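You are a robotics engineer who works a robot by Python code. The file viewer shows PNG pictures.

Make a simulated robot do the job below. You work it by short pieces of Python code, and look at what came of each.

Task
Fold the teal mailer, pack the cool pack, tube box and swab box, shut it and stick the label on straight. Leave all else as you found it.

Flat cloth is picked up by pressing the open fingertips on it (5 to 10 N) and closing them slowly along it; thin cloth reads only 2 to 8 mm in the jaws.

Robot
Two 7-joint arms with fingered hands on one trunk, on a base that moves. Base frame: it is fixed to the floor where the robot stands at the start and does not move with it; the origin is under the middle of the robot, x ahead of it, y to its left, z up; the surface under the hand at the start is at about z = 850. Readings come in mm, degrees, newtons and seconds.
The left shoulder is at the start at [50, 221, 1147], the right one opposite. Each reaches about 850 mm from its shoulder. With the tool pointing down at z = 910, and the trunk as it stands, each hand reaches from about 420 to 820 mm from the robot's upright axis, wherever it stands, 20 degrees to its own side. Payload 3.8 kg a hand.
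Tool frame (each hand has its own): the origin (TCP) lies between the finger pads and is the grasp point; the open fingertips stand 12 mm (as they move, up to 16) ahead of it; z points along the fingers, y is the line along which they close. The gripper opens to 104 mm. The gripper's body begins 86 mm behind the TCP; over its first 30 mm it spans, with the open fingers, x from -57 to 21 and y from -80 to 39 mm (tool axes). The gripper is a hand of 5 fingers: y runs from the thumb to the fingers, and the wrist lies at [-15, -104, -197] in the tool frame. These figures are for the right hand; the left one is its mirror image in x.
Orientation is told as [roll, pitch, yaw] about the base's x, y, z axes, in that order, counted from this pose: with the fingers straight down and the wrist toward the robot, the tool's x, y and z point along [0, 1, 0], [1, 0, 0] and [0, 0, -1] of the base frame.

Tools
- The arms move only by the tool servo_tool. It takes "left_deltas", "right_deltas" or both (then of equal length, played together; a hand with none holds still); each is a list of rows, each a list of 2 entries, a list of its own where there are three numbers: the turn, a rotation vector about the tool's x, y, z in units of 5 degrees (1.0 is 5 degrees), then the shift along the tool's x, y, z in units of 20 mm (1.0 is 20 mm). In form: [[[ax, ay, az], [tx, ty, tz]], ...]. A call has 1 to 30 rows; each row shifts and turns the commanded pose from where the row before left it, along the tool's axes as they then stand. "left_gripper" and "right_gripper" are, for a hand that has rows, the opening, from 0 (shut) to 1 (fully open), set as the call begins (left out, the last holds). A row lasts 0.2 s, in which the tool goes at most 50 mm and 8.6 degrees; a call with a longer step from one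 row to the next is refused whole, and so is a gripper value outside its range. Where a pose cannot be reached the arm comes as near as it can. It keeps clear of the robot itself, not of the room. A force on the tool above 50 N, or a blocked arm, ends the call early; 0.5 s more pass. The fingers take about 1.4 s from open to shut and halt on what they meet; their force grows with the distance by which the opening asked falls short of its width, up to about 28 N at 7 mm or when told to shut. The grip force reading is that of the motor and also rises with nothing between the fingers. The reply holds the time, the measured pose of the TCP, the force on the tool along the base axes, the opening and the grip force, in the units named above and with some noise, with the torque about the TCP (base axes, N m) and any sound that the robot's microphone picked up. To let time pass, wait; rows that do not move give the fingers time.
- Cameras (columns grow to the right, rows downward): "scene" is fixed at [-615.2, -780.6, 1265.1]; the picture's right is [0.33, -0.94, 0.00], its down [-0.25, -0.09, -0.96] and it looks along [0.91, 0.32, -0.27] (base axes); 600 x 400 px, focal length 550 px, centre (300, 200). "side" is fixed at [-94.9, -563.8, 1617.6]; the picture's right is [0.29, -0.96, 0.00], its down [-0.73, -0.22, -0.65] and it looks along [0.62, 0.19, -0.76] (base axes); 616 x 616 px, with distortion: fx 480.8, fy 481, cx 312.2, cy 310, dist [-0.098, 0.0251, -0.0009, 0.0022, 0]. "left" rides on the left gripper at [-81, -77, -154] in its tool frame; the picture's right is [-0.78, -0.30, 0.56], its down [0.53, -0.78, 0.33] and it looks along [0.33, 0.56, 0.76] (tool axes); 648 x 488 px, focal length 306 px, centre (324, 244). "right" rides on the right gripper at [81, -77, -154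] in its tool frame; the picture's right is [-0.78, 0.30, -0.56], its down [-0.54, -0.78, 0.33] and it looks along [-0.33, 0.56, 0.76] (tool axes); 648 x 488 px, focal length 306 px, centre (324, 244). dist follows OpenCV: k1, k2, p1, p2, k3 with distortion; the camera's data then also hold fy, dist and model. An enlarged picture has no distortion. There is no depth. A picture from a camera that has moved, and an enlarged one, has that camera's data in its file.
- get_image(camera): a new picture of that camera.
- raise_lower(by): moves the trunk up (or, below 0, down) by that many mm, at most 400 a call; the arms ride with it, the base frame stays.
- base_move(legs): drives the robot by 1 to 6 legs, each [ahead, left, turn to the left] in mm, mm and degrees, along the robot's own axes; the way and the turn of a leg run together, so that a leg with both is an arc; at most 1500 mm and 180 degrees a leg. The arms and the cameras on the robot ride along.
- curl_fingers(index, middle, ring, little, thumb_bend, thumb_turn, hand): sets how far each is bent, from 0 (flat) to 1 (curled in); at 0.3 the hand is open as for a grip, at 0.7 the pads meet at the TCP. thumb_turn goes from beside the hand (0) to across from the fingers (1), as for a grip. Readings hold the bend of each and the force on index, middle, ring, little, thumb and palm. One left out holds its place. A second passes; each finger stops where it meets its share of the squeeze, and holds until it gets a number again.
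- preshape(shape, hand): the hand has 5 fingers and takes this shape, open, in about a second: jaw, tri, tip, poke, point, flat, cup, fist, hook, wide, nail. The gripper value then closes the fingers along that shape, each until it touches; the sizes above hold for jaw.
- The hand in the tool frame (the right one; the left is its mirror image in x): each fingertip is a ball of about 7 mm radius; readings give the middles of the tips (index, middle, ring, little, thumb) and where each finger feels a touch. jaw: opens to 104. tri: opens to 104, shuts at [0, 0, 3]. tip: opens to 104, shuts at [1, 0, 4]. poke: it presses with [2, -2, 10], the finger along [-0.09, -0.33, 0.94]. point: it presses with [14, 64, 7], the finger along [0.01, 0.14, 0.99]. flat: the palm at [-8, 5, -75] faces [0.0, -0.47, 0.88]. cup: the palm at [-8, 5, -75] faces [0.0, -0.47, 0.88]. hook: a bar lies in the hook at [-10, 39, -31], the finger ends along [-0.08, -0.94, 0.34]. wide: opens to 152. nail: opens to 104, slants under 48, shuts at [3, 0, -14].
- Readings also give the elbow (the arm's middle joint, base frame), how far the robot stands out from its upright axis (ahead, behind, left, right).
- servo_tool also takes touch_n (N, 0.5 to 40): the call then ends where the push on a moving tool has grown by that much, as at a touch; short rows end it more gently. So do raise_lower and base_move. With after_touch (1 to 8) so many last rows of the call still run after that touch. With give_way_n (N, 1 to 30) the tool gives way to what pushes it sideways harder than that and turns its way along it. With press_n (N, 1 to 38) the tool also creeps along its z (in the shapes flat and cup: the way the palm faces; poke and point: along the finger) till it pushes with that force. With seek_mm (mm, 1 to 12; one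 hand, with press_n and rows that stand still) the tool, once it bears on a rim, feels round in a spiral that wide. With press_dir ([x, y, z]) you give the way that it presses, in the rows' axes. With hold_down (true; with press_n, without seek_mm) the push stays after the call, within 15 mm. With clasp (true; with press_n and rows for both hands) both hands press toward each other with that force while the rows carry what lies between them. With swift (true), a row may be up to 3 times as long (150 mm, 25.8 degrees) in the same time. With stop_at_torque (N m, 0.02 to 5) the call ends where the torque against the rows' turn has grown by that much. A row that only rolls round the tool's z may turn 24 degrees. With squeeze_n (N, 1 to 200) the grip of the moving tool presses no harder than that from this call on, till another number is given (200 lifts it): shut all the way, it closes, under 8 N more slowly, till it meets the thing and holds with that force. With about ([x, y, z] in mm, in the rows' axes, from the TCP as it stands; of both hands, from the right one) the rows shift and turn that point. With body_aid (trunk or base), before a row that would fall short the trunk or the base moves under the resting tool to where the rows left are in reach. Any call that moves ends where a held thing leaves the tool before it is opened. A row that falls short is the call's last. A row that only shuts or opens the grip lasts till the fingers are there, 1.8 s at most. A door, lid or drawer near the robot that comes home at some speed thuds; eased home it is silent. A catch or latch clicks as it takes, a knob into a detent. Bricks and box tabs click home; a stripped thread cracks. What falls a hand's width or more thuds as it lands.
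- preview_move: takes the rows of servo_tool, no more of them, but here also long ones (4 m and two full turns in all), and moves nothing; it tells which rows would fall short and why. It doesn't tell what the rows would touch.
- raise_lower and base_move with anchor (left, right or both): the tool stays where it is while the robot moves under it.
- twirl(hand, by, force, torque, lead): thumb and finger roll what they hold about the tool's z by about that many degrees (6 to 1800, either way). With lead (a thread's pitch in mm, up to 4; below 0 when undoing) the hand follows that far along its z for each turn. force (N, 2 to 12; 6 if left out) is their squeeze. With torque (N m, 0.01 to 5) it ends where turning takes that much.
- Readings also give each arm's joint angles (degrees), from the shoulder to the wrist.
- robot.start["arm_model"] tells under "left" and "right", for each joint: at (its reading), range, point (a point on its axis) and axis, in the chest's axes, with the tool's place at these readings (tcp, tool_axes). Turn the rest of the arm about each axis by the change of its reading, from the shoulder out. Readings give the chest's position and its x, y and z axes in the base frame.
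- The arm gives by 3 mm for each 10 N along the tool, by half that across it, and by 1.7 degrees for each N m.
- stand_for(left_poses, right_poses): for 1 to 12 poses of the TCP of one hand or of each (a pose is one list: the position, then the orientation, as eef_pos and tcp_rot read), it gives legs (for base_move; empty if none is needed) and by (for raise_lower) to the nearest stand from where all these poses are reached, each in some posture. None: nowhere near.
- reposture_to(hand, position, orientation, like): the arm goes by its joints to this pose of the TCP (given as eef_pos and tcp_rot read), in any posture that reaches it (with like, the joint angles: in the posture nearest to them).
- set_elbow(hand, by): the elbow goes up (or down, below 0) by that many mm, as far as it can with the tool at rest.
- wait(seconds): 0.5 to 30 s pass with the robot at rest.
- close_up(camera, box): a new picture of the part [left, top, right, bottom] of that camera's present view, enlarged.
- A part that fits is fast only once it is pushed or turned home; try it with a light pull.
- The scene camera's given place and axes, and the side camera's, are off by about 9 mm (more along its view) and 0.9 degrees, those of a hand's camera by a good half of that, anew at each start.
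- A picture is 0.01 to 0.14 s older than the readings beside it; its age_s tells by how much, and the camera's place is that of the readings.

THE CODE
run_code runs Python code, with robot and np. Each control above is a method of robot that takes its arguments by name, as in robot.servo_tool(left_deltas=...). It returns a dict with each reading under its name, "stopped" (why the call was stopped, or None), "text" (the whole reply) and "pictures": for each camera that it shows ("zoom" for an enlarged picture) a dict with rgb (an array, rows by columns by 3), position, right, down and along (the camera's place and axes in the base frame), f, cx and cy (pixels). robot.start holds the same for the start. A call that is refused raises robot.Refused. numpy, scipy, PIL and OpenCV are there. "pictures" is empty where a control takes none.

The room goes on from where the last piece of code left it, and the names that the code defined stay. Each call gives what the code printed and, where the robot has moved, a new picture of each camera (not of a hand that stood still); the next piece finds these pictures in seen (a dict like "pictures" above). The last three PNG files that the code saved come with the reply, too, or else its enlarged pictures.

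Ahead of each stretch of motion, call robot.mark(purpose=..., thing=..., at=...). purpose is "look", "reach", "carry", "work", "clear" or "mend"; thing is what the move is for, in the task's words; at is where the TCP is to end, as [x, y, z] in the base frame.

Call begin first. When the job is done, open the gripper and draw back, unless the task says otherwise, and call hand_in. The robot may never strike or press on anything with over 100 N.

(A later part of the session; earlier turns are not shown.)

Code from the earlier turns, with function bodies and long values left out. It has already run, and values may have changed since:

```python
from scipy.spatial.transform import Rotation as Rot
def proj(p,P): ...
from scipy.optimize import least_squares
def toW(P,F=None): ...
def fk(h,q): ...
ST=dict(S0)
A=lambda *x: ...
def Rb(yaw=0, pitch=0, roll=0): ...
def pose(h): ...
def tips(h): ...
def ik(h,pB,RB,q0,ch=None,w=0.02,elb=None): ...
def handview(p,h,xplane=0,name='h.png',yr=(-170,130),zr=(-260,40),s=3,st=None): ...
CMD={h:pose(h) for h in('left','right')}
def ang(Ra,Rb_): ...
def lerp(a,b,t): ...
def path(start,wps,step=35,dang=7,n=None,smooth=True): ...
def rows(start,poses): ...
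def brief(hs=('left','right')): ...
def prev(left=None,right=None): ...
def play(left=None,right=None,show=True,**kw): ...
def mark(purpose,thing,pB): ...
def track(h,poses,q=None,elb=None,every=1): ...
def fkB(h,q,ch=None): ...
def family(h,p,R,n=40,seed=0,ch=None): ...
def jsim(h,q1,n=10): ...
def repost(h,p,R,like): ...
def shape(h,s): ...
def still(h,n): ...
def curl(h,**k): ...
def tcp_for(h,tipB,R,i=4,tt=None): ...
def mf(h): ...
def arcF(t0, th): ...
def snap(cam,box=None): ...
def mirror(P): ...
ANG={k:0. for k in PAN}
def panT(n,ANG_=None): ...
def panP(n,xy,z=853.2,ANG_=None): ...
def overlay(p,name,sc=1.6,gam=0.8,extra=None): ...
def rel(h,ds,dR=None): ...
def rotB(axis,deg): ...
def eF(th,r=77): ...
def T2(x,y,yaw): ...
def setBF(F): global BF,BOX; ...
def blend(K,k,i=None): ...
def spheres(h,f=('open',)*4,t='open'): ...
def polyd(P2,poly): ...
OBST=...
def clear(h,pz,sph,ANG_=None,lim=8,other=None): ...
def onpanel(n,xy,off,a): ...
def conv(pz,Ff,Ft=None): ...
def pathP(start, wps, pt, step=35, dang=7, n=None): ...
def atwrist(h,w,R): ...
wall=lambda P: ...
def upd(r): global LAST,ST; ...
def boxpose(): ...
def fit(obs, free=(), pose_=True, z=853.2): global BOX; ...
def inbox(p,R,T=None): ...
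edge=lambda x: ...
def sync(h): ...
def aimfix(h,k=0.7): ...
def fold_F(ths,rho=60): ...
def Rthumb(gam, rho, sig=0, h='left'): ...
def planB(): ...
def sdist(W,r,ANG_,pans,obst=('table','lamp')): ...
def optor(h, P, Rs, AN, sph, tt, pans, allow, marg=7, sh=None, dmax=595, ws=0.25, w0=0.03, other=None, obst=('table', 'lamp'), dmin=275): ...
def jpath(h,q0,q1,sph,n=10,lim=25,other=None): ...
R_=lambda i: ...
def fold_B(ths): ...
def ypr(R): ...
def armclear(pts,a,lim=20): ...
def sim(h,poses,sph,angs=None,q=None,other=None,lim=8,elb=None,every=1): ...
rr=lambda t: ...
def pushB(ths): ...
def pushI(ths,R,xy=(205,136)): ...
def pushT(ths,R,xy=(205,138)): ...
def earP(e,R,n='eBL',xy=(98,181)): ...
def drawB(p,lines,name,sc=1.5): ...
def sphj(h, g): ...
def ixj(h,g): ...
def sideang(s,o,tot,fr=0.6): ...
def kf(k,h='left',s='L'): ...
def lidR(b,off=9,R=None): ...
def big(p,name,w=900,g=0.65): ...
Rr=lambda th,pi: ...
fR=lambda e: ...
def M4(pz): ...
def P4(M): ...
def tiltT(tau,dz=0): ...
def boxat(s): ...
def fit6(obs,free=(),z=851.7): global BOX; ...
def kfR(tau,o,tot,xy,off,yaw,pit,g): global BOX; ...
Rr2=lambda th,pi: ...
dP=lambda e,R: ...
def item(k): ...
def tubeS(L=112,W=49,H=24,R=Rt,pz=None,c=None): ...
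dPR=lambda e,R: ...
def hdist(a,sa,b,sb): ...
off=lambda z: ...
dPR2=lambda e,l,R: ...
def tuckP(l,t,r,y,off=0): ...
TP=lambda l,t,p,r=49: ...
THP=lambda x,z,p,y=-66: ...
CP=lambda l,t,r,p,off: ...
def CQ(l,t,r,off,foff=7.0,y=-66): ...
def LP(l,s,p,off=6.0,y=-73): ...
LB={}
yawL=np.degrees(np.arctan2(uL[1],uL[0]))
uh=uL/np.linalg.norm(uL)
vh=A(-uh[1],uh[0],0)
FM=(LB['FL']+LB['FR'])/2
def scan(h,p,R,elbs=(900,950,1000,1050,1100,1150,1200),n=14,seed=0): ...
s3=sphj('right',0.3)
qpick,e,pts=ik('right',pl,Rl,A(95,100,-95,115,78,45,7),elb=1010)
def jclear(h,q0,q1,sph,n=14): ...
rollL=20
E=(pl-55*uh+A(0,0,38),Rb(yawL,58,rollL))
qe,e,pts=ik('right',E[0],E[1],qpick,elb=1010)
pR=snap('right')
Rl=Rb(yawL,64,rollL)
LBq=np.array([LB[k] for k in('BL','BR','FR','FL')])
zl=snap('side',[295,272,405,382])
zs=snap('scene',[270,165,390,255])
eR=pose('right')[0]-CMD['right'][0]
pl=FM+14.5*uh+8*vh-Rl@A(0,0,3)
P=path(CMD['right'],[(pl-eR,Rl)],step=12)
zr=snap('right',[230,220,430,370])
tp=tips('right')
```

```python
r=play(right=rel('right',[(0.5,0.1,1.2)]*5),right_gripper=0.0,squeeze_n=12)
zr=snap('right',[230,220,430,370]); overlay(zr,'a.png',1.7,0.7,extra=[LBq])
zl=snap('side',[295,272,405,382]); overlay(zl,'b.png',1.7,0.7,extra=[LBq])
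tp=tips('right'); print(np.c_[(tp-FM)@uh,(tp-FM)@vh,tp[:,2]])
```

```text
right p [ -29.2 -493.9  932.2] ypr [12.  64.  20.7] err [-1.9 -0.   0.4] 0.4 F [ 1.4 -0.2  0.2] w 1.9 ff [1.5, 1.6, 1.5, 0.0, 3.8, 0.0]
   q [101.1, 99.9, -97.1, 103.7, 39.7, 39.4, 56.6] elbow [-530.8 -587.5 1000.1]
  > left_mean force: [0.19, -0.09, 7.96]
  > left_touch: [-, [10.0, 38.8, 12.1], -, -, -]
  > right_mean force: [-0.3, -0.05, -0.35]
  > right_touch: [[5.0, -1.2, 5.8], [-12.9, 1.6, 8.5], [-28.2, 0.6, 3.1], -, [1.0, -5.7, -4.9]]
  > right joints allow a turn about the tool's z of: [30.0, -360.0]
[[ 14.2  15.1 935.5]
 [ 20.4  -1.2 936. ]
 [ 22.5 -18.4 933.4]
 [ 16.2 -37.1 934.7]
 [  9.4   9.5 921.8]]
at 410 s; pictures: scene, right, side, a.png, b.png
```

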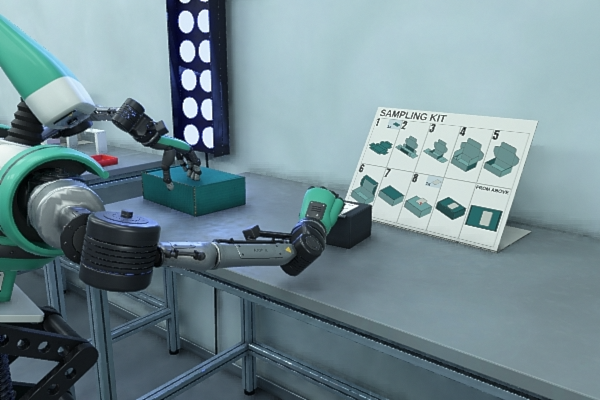

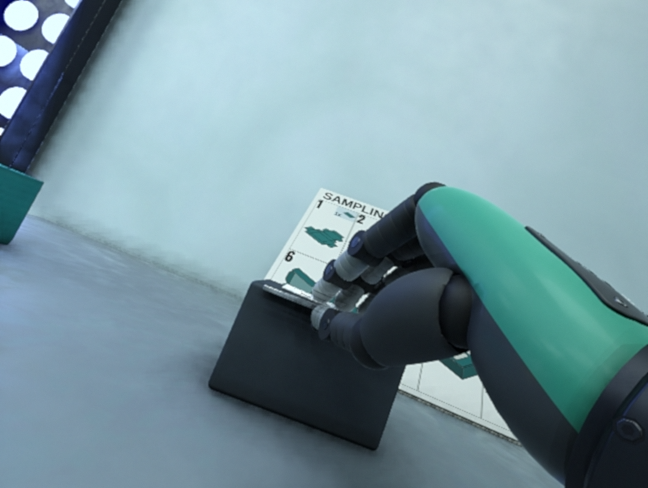

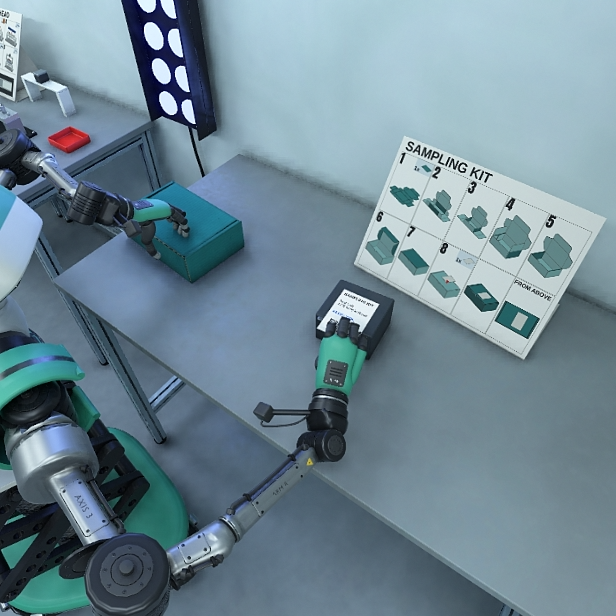

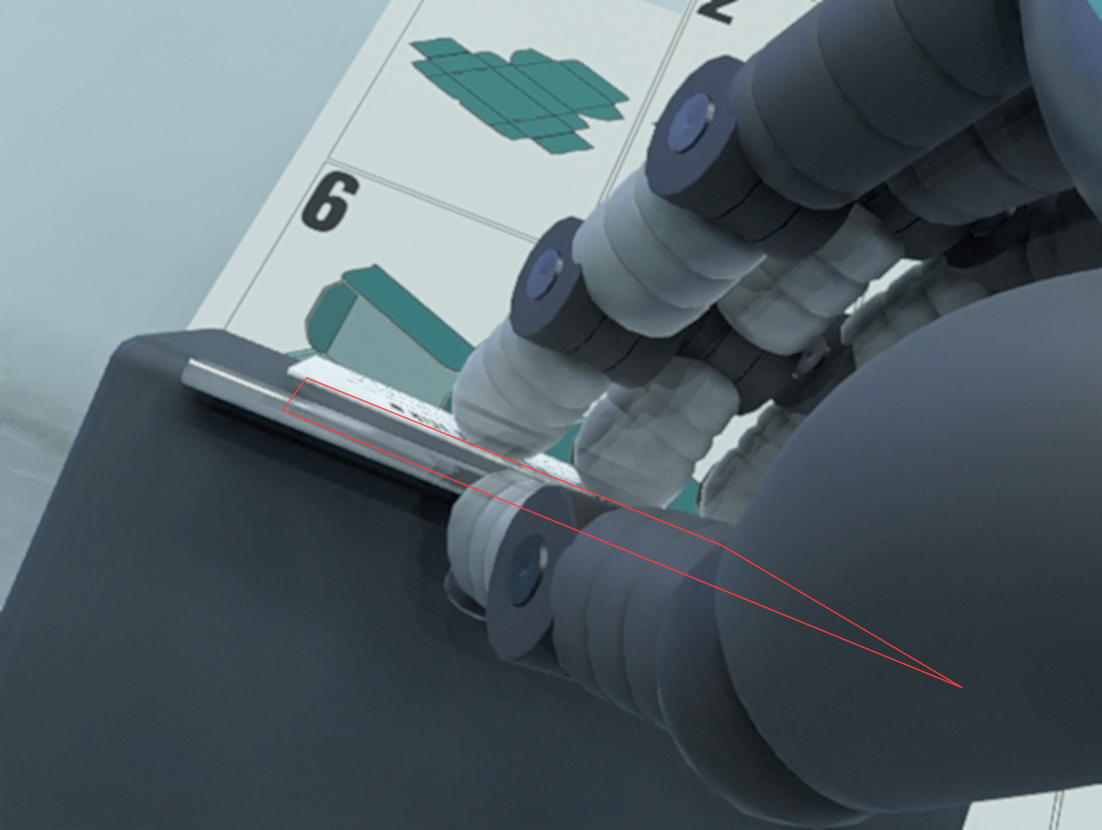

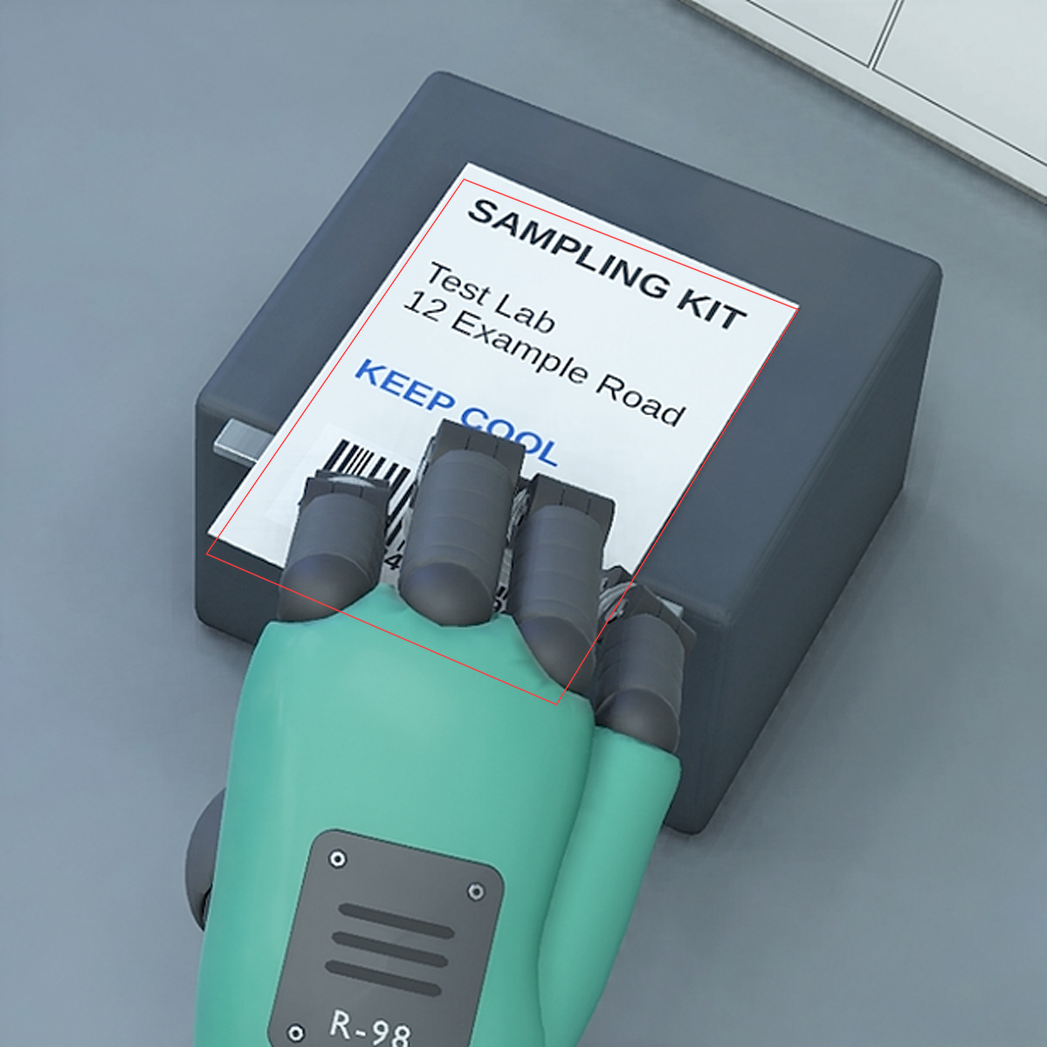

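```python
mark('carry','label',(-48,-12,965))
p0=CMD['right'][0]
P=[(p0+A(0,0,dz)-db*uh,Rl) for db,dz in[(1,4),(3,10),(6,18),(9,28),(12,40),(15,52),(18,64)]]
r=play(right=P,touch_n=7)
zr=snap('right',[180,180,480,405]); big(zr,'a.png',1100,0.7)
zl=snap('side',[285,252,415,382]); overlay(zl,'b.png',1.7,0.7,extra=[LBq])
zs=snap('scene',[270,150,390,255]); overlay(zs,'c.png',1.8,0.7,extra=[LBq])
```

```text
right p [ -45.1 -498.8  995.5] ypr [12.  64.  20.7] err [-0.2 -1.  -0.5] 0.4 F [-0.4 -0.4  0.6] w 0.3 ff [6.3, 1.6, 1.1, 0.1, 9.0, 0.0]
   q [104.0, 105.1, -89.7, 107.3, 29.1, 34.9, 72.1] elbow [-556.3 -580.3 1007.4]
  > left_touch: [-, [9.9, 39.0, 11.3], -, -, -]
  > right_touch: [[7.1, 0.5, 2.8], [-9.5, -2.3, 3.5], [-27.8, -3.4, -0.6], -, [0.2, -0.9, 3.2]]
  > right joints allow a turn about the tool's z of: [190.0, -360.0]
at 413 s; pictures: scene, right, side, a.png, b.png, c.png
```

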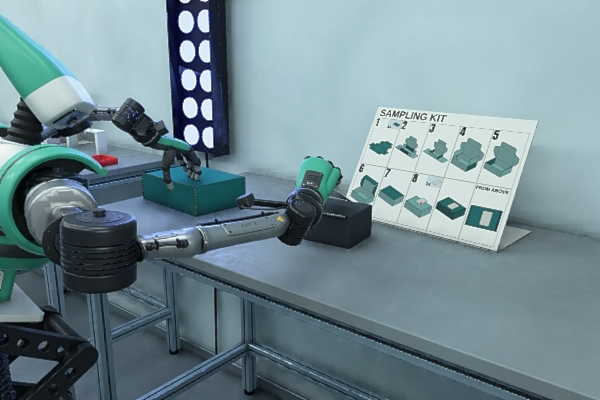

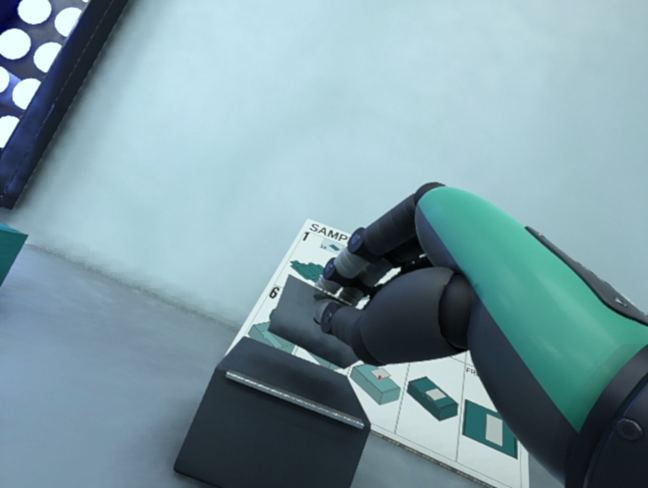

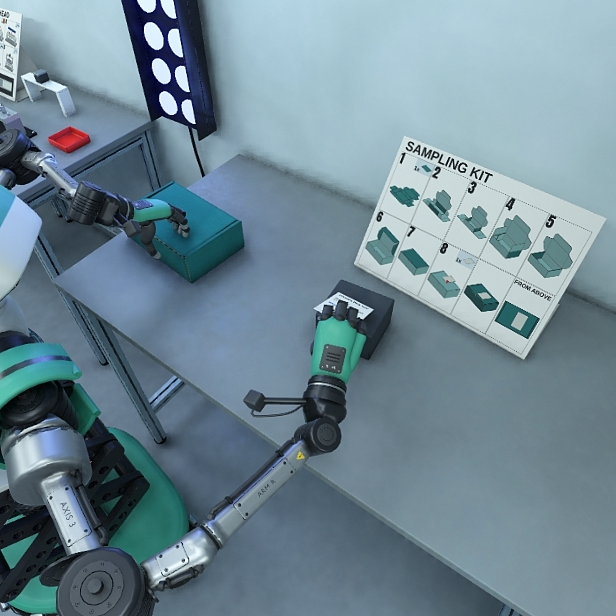

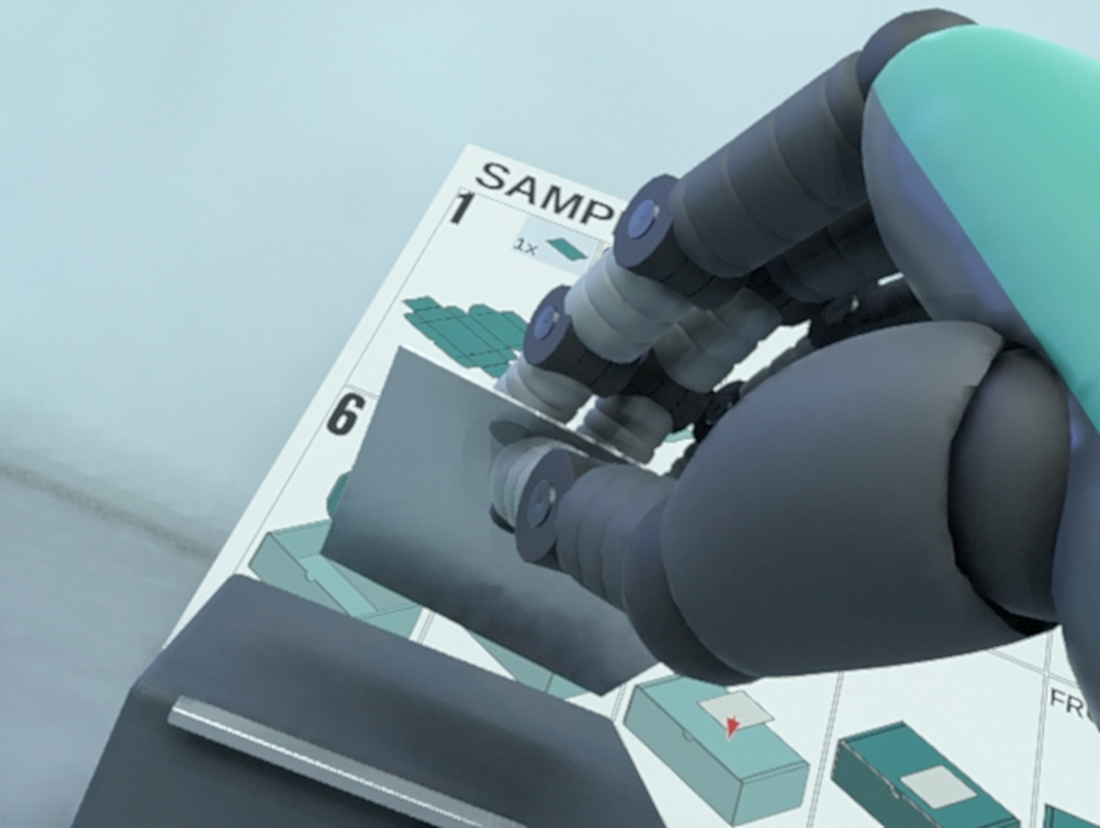

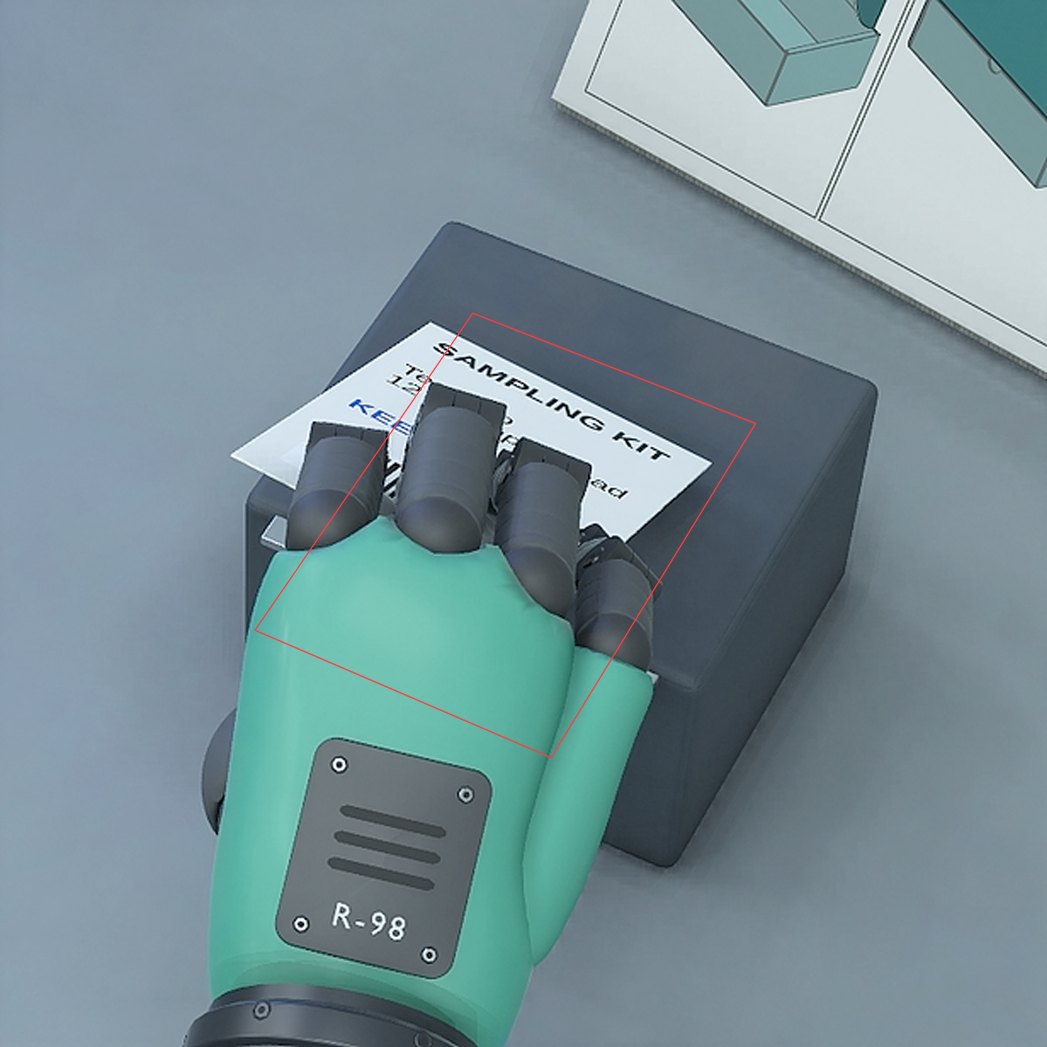

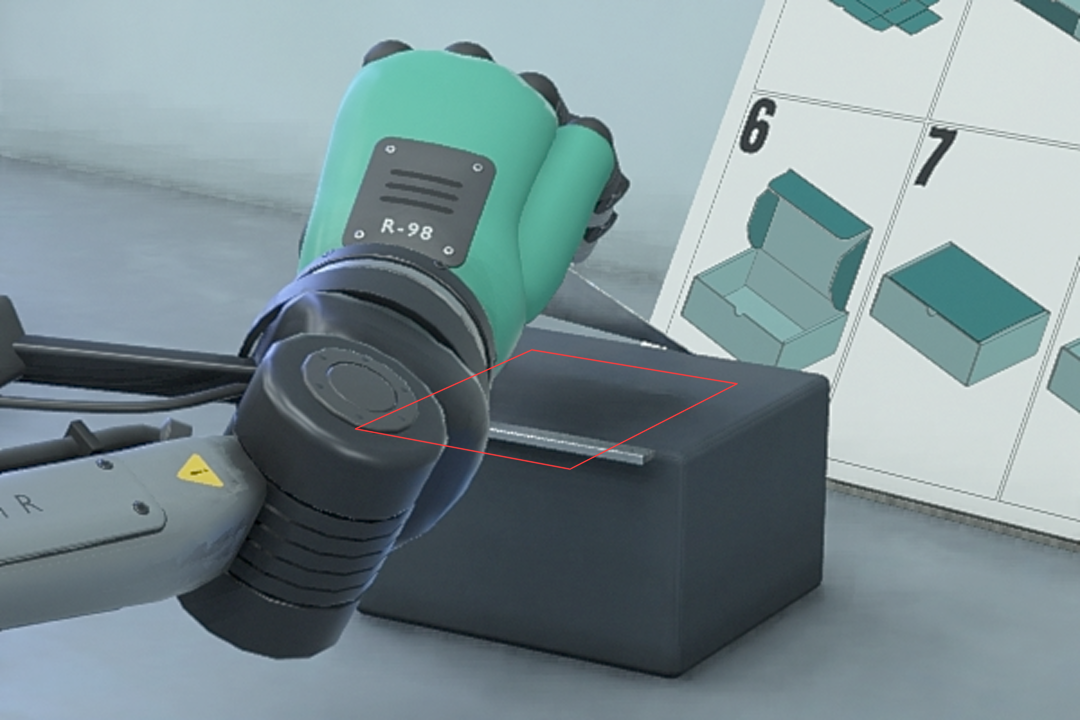

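```python
LC={'FL':A(0,38,0),'FR':A(0,-38,0),'BL':A(114.5,38,0),'BR':A(114.5,-38,0)}
def fitlab(obs,x0):
    def f(x):
        R=Rot.from_euler('ZYX',x[3:],degrees=True).as_matrix(); o=[]
        for p,s,d,w in obs:
            for k,uv in d.items(): o+=list(w*(proj(p,toW(x[:3]+R@LC[k]))[0]*s-np.array(uv)))
        return np.array(o)
    s=least_squares(f,x0); print('label',s.x.round(1),'res',s.fun.round()); return s.x[:3],Rot.from_euler('ZYX',s.x[3:],degrees=True).as_matrix()
oR=(zr,1100/648,{'FL':(399,345),'BL':(320,555),'BR':(602,696)},0.6)
oS=(zl,1.7,{'FL':(231,456),'BL':(430,321),'BR':(712,463)},1)
oC=(zs,1.8,{'FR':(571,266),'BR':(690,354)},1)
x0=A(-52,-508,999,12,28,0)
fitlab([oS,oC],x0)
lp,lR=fitlab([oR,oS,oC],x0)
p,R=pose('right'); Lp_=R.T@(lp-p); LR_=R.T@lR; print(Lp_,Rot.from_matrix(LR_).as_rotvec(degrees=True))
def labpose(slope,far=A(57.2,-20,931),yaw=0):
    Rlab=Rot.from_euler('ZYX',[yaw,slope,0],degrees=True).as_matrix(); o=far-Rlab@A(114.5,0,0)
    Rt_=Rlab@LR_.T; return (o-Rt_@Lp_,Rt_)
s0=sphj('right',0.0)
for sl in(16,19,22,25):
    z=labpose(sl); 
    for eb in(980,1020):
        q,e,pts=ik('right',z[0],z[1],A(108,25,-102,130,155,87,-72),elb=eb); print(sl,z[0].round(1),ypr(z[1]).round(1),q.round(),round(e,1),pts[3].round(),pts[5].round(),clear('right',z,s0,ANG,20,None))
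```

```text
label [ -51.7 -510.4  999.    14.5   27.7    7.3] res [  9.   3.  -3.  -1.  -2.  -2. -11.  -4.   6.   4.]
label [ -51.2 -508.9  998.2   13.8   27.8    6.3] res [  5.   2.  -1.  -1.  -3.   1.   6.   2.  -2.  -0.  -1.  -4. -14.  -4.   8.   4.]
[ -5.1  -1.1 -10.9] [-54.2 -85.1 -79. ]
16 [-44.4 -11.5 960.7] [21.5 74.8 -1.5] [ 106.   27. -105.  128.  144.   83.  -76.] 0.0 [-225. -422.  980.] [-244. -100.  912.] t0~F-:14 t1~F-:10 t2~F+:16 t0~lid-:18 t1~lid-:12 t2~lid-:13 t0~tuck-:18 t1~tuck-:13 t2~tuck+:16 wrist~table:14
16 [-44.4 -11.5 960.7] [21.5 74.8 -1.5] [ 115.   24. -112.  128.  148.   88.  -69.] 0.0 [-219. -411. 1020.] [-244. -100.  912.] t0~F-:14 t1~F-:10 t2~F+:16 t0~lid-:18 t1~lid-:12 t2~lid-:13 t0~tuck-:18 t1~tuck-:13 t2~tuck+:16 wrist~table:14
19 [-42.7 -11.5 966. ] [18.1 71.9  2.1] [ 105.   27. -102.  129.  149.   82.  -78.] 0.0 [-226. -425.  980.] [-244. -100.  928.] t0~F-:20 t1~F-:18 t1~lid-:19 t2~lid-:20
19 [-42.7 -11.5 966. ] [18.1 71.9  2.1] [ 114.   25. -109.  129.  153.   86.  -71.] 0.0 [-222. -416. 1020.] [-244. -100.  928.] t0~F-:20 t1~F-:18 t1~lid-:19 t2~lid-:20
22 [-40.8 -11.5 971.2] [15.6 69.1  4.7] [105.  28. -98. 129. 154.  81. -80.] 0.0 [-227. -427.  981.] [-244. -100.  943.] 
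22 [-40.8 -11.5 971.2] [15.6 69.1  4.7] [ 114.   26. -105.  129.  157.   84.  -73.] 0.0 [-224. -420. 1020.] [-244. -100.  943.] 
25 [-38.5 -11.5 976.3] [13.8 66.2  6.7] [105.  28. -95. 130. 159.  80. -81.] 0.0 [-228. -429.  981.] [-243. -100.  959.] 
25 [-38.5 -11.5 976.3] [13.8 66.2  6.7] [ 114.   27. -102.  130.  162.   82.  -74.] 0.0 [-225. -424. 1020.] [-243. -100.  959.]
at 413 s; pictures: none, as the robot has not moved
```

```python
zP=labpose(17); hov=(zP[0]+A(0,0,17),zP[1])
Rm=lambda t: lerp(CMD['right'],zP,t)[1]
locs=np.array([Lp_+LR_@A(a,b,0) for a in(0,57,114.5) for b in(-38,0,38)])
sLab=(np.r_[s0[0],['label']*9],np.r_[s0[1],locs],np.r_[s0[2],np.ones(9)*0.5])
OBST.pop('label',None)
PR=path(CMD['right'],[(A(-25,-430,1012),Rm(0.15)),(A(8,-300,1012),Rm(0.4)),(A(8,-170,1003),Rm(0.7)),(A(-22,-70,990),Rm(0.92)),hov],step=36,dang=6)
Rn=Rb(0,-22,-5); ix0=ixj('left',0.0); mid0=A(11,7,4)
pinP=lambda x,y,z:(A(x,y,z)-Rn@mid0,Rn)
hovL=pinP(49,-19,1000)
PL=path(CMD['left'],[(CMD['left'][0]+A(0,0,26),CMD['left'][1]),(A(-20,-45,995),Rb(0,-5,-3)),hovL],step=22,dang=5)
print(len(PR),len(PL))
sL0=sphj('left',0.0)
qR=sim('right',PR,sLab,lim=22)
qL=sim('left',PL+[pinP(49,-19,940)],sL0,lim=15)
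print([hdist(PR[i],sLab,PL[min(i,len(PL)-1)],sL0)[0] for i in range(len(PR))],hdist(zP,sLab[:1]+sLab[1:],pinP(49,-19,940),sL0),hdist(zP,s0,pinP(49,-19,940),sL0))
print(prev(right=PR+[zP],left=PL+[PL[-1]]*(len(PR)-len(PL))+[pinP(49,-19,940)]))
```

```text
15 8
0 [ -36. -466. 1003.] q [107 104 -91 112  33  28  66] e0 el [-551 -584 1003] label~disp:23 
1 [ -26. -435. 1011.] q [111 102 -93 117  41  22  58] e0 el [-542 -586  999]  
2 [ -18. -402. 1012.] q [116 100 -98 121  55  17  42] e0 el [-529 -588  995]  
3 [ -10. -370. 1012.] q [ 118   96 -101  124   79   16   16] e0 el [-512 -590  996]  
4 [  -1. -337. 1012.] q [ 117   92 -101  126  104   17  -10] e0 el [-490 -591  999]  
5 [   7. -304. 1012.] q [ 118   87 -102  128  121   22  -29] e0 el [-464 -589 1003]  
6 [   8. -271. 1010.] q [ 118   82 -104  130  132   28  -41] e0 el [-440 -586 1007]  
7 [   8. -237. 1008.] q [ 119   76 -105  132  138   36  -49] e0 el [-412 -580 1011]  
8 [   8. -204. 1005.] q [ 118   70 -106  133  142   43  -55] e0 el [-381 -569 1015]  
9 [   8. -170. 1003.] q [ 118   62 -106  133  145   51  -59] e0 el [-348 -553 1019]  
10 [  -2. -138.  999.] q [ 116   56 -106  134  147   58  -63] e0 el [-320 -536 1019]  
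11 [ -11. -106.  995.] q [ 115   49 -106  134  148   66  -67] e0 el [-291 -513 1017]  
12 [-21. -74. 990.] q [ 114   41 -105  133  149   72  -70] e0 el [-265 -485 1014]  
13 [-32. -43. 985.] q [ 112   34 -105  131  150   78  -73] e0 el [-242 -455 1008]  
14 [-44. -11. 979.] q [ 110   27 -104  129  150   84  -75] e0 el [-224 -422 1002] label~lid-:19 
0 [-76. -70. 953.] q [128  35 -83 124  68 -98  90] e0 el [-207  269 1089] t2~F-:13 t2~lid-:14 
1 [-63. -64. 967.] q [128  36 -81 119  71 -97  85] e0 el [-209  274 1090]  
2 [-46. -56. 978.] q [128  36 -80 113  75 -96  79] e0 el [-210  276 1088]  
3 [-29. -49. 989.] q [127  36 -79 106  78 -96  74] e0 el [-209  275 1088]  
4 [-11. -43. 997.] q [127  35 -78  99  82 -96  68] e0 el [-206  268 1088]  
5 [   7.  -38. 1000.] q [126  32 -78  90  84 -97  63] e0 el [-200  256 1088]  
6 [  26.  -34. 1004.] q [126  29 -78  80  87 -99  57] e0 el [-194  240 1089]  
7 [  44.  -30. 1007.] q [ 126   24  -78   68   89 -101   51] e0 el [-188  218 1091]  
8 [ 44. -30. 947.] q [121  28 -80  76  87 -96  54] e0 el [-186  237 1063] i3~lid-:5 m3~lid-:4 r3~lid-:6 t2~lid-:11 
[297, 278, 259, 242, 223, 200, 182, 160, 128, 95, 66, 40, 29, 39, 45] (5, np.str_('label'), np.str_('m3')) (53, np.str_('r3'), np.str_('t1'))
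every row is in reach
left fingertips at the last pose, as now bent (base frame): [[727.0, -69.0, 925.0], [734.0, -53.0, 924.0], [742.0, -39.0, 926.0], [754.0, -26.0, 935.0], [663.0, -33.0, 956.0]]
right fingertips at the last pose, as now bent (base frame): [[627.0, 10.0, 967.0], [626.0, -7.0, 967.0], [621.0, -23.0, 966.0], [609.0, -38.0, 969.0], [623.0, 4.0, 957.0]]
at 413 s; pictures: scene, side
```

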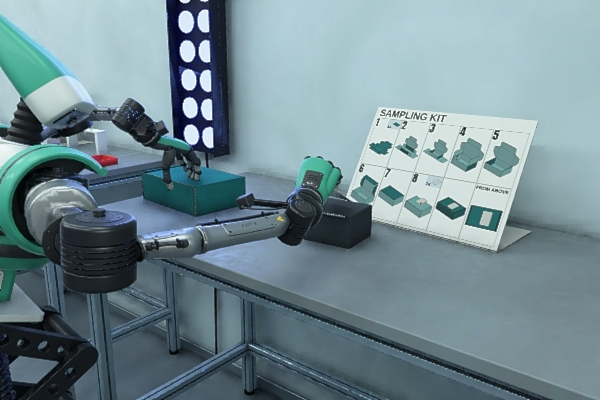

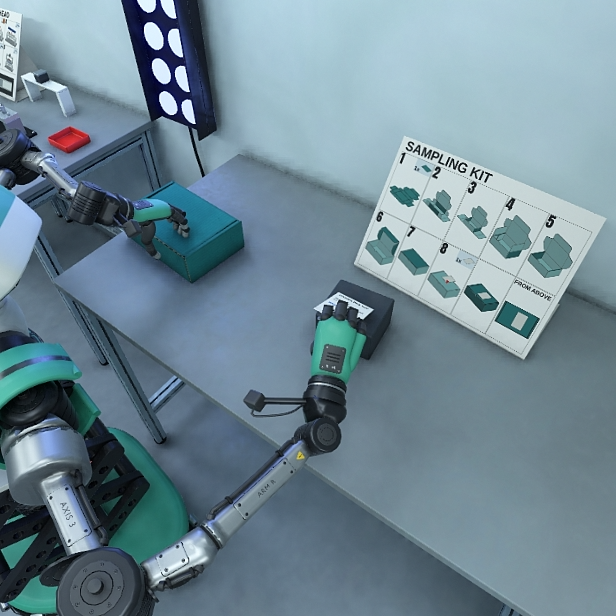

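```python
Rz_=lambda s,y: labpose(s,yaw=y)[1]
PR=path(CMD['right'],[(A(-25,-430,1008),Rz_(21,11)),(A(8,-300,1002),Rz_(15,8)),(A(8,-170,998),Rz_(15,4)),(A(-22,-70,990),Rz_(16.5,1)),hov],step=34,dang=6)
hovL=pinP(54,-12,1008)
up=[(CMD['left'][0]+A(0,0,10),CMD['left'][1]),(CMD['left'][0]+A(1,0,30),CMD['left'][1])]
PL=path(up[-1],[(A(-20,-45,1000),Rb(0,-5,-3)),hovL],step=22,dang=5)
qR=sim('right',PR,sLab,lim=20,every=2)
t=prev(right=PR,left=up+PL+[PL[-1]]*(len(PR)-2-len(PL))); print(t[:50])
if t.startswith('every'):
    play(right=PR[:2],left=up,show=False)
    r=play(right=PR[2:],left=PL,left_gripper=0.05)
    zl=snap('side',[105,160,265,300]); big(zl,'a.png',1200,0.7)
    pL=snap('left'); big(pL,'b.png',1296,0.7)
    zr=snap('right',[130,150,480,412]); big(zr,'c.png',1296,0.7)
```

```text
0 [ -36. -466. 1002.] q [107 103 -93 111  35  31  61] e0 el [-548 -585 1002]  
2 [ -18. -402. 1007.] q [113  98 -99 118  56  26  34] e0 el [-523 -589  997]  
4 [  -1. -337. 1004.] q [ 113   90 -102  124   87   28   -2] e0 el [-483 -590  998]  
6 [   8. -271. 1001.] q [ 112   81 -103  128  111   35  -29] e0 el [-433 -585  999]  
8 [   8. -204.  999.] q [ 112   69 -104  131  128   45  -50] e0 el [-378 -568 1002]  
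10 [  -2. -138.  995.] q [ 111   56 -104  133  139   58  -63] e0 el [-320 -536 1003]  
12 [-21. -74. 990.] q [ 110   42 -102  132  146   71  -72] e0 el [-266 -487  999]  
14 [-44. -11. 979.] q [ 107   27 -101  129  148   82  -78] e0 el [-226 -425  986] label~lid-:19 
every row is in reach
left fingertips at the last 
left p [  48.1  -24.3 1010.4] ypr [ -0.1 -22.1  -5. ] err [-1.3 -1.7 -4.8] 0.1 F [0.4 0.4 0.3] w 6.2 ff [0.0, 0.0, 0.0, 0.1, 0.0, 0.0]
   q [127.5, 24.5, -78.8, 66.9, 89.9, -100.7, 49.7] elbow [-185.6  217.  1091.8]
right p [-44.7 -11.2 980.6] ypr [19.8 73.6  0.2] err [-0.8  0.3  1.1] 0.2 F [-0.9  0.3 -0.8] w 0.0 ff [6.3, 1.0, 1.3, 0.0, 8.6, 0.1]
   q [110.1, 26.9, -103.4, 129.6, 150.1, 83.7, -76.1] elbow [-221.5 -422.6 1000.1]
  > right_touch: [[6.5, 0.7, 2.5], [-9.9, -1.8, 3.3], [-27.4, -3.8, -1.5], -, [0.6, -1.7, 2.0]]
  > left joints allow a turn about the tool's z of: [90.0, -50.0]
  > right joints allow a turn about the tool's z of: [110.0, -110.0]
at 417 s; pictures: scene, right, left, side, a.png, b.png, c.png
```

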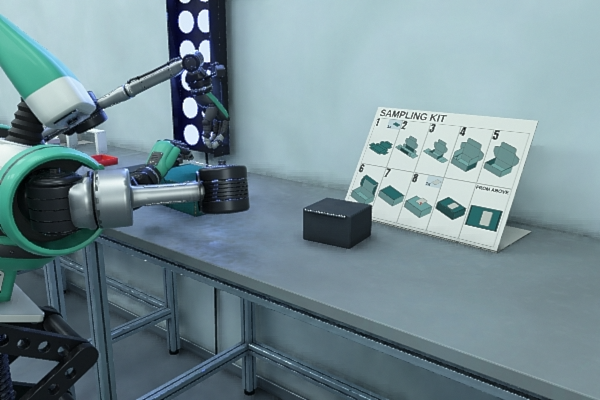

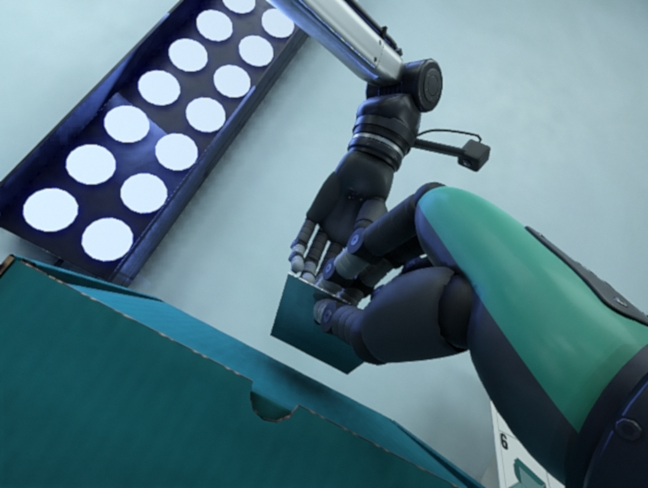

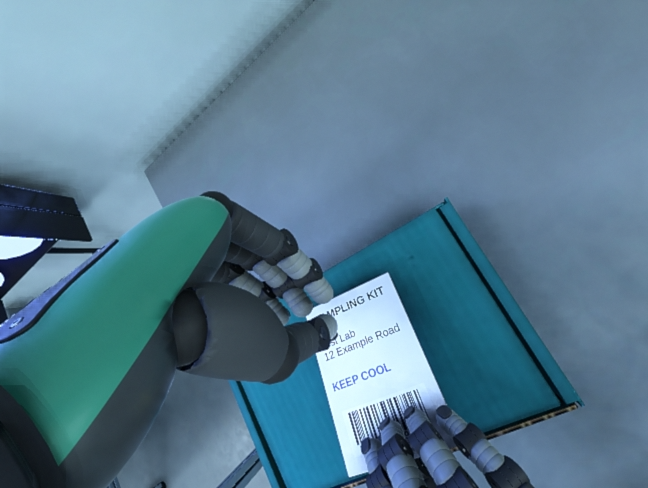

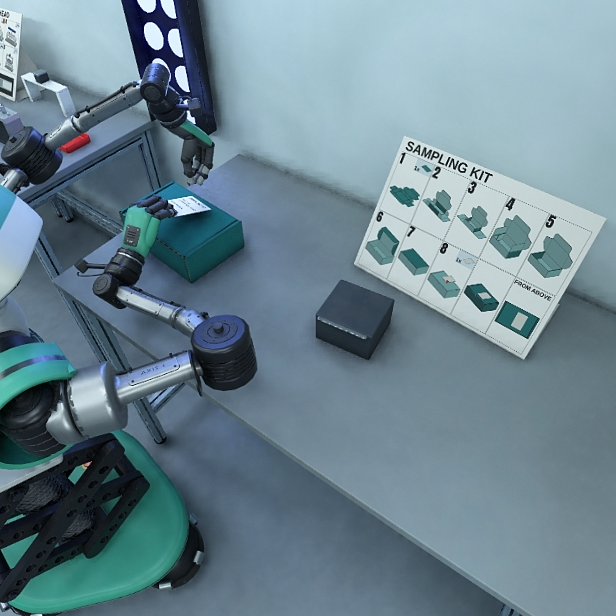

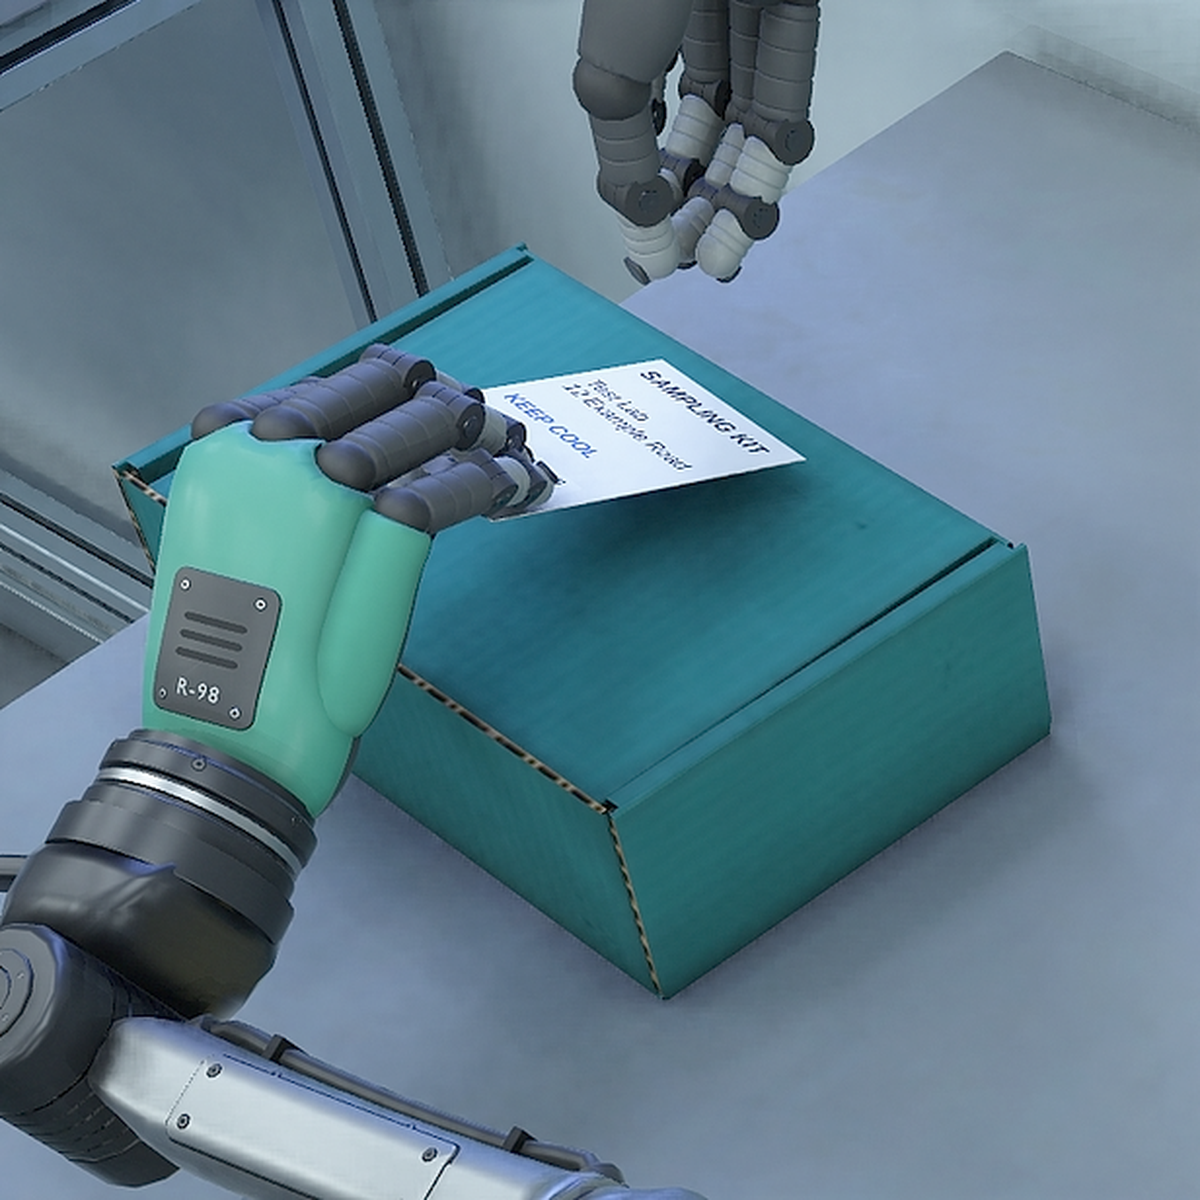

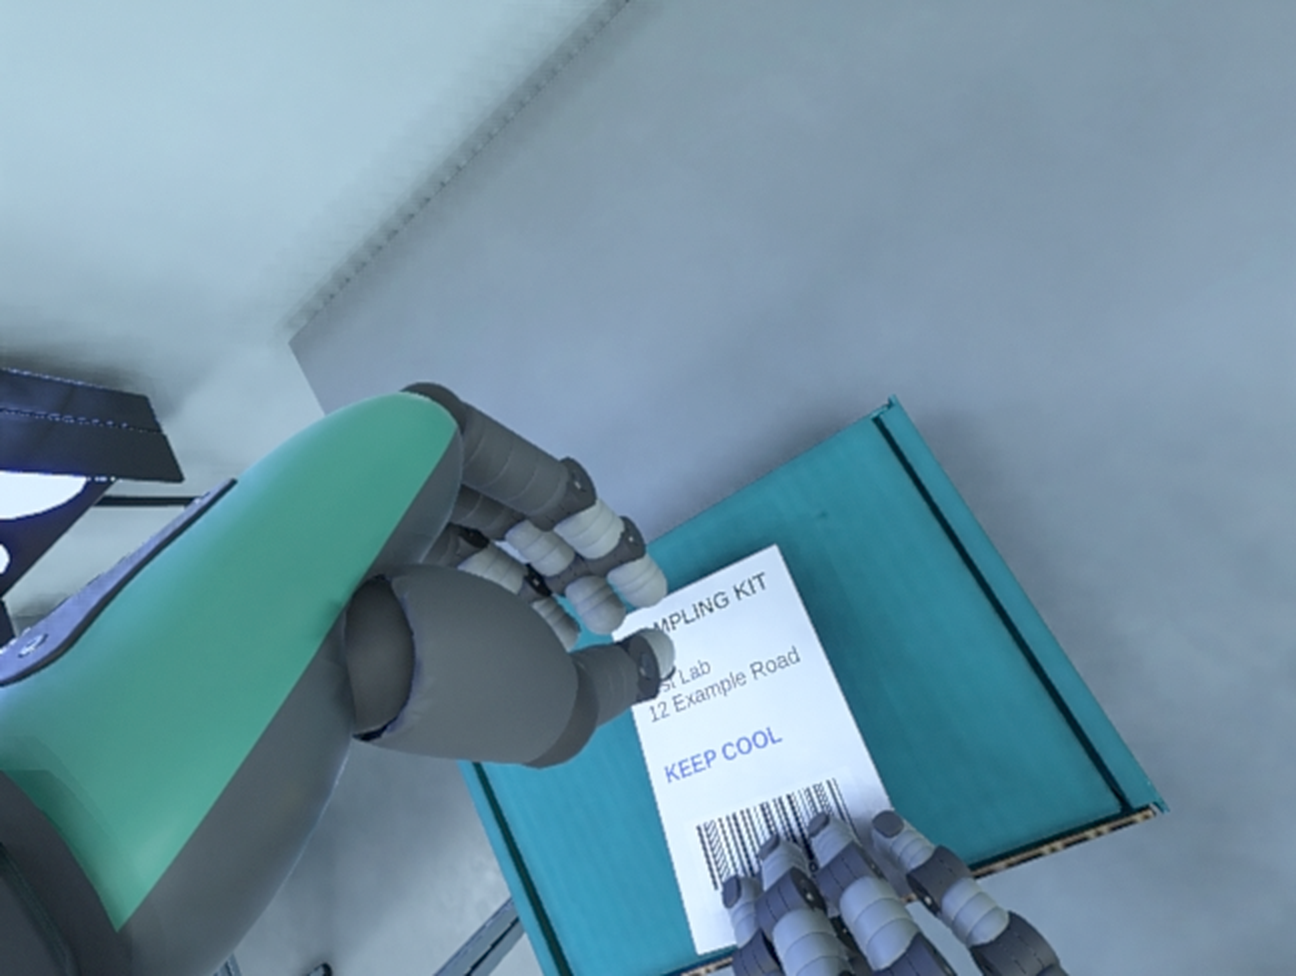

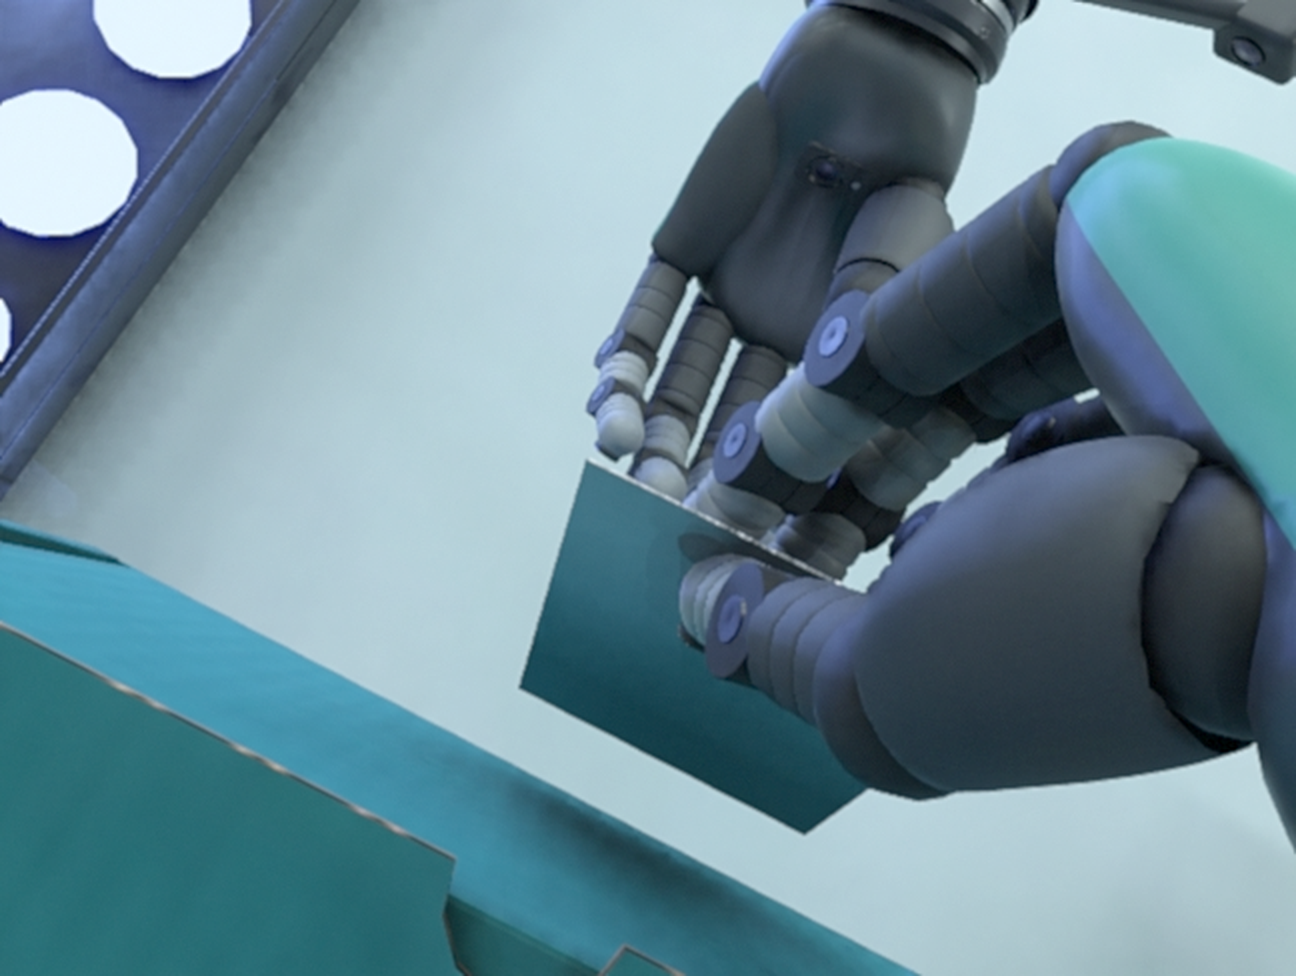

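```python
zL=snap('left',[215,180,600,488]); big(zL,'b.png',1296,0.8)
print(zL['rgb'].shape)
```

```text
(488, 648, 3)
at 417 s; pictures: b.png
```

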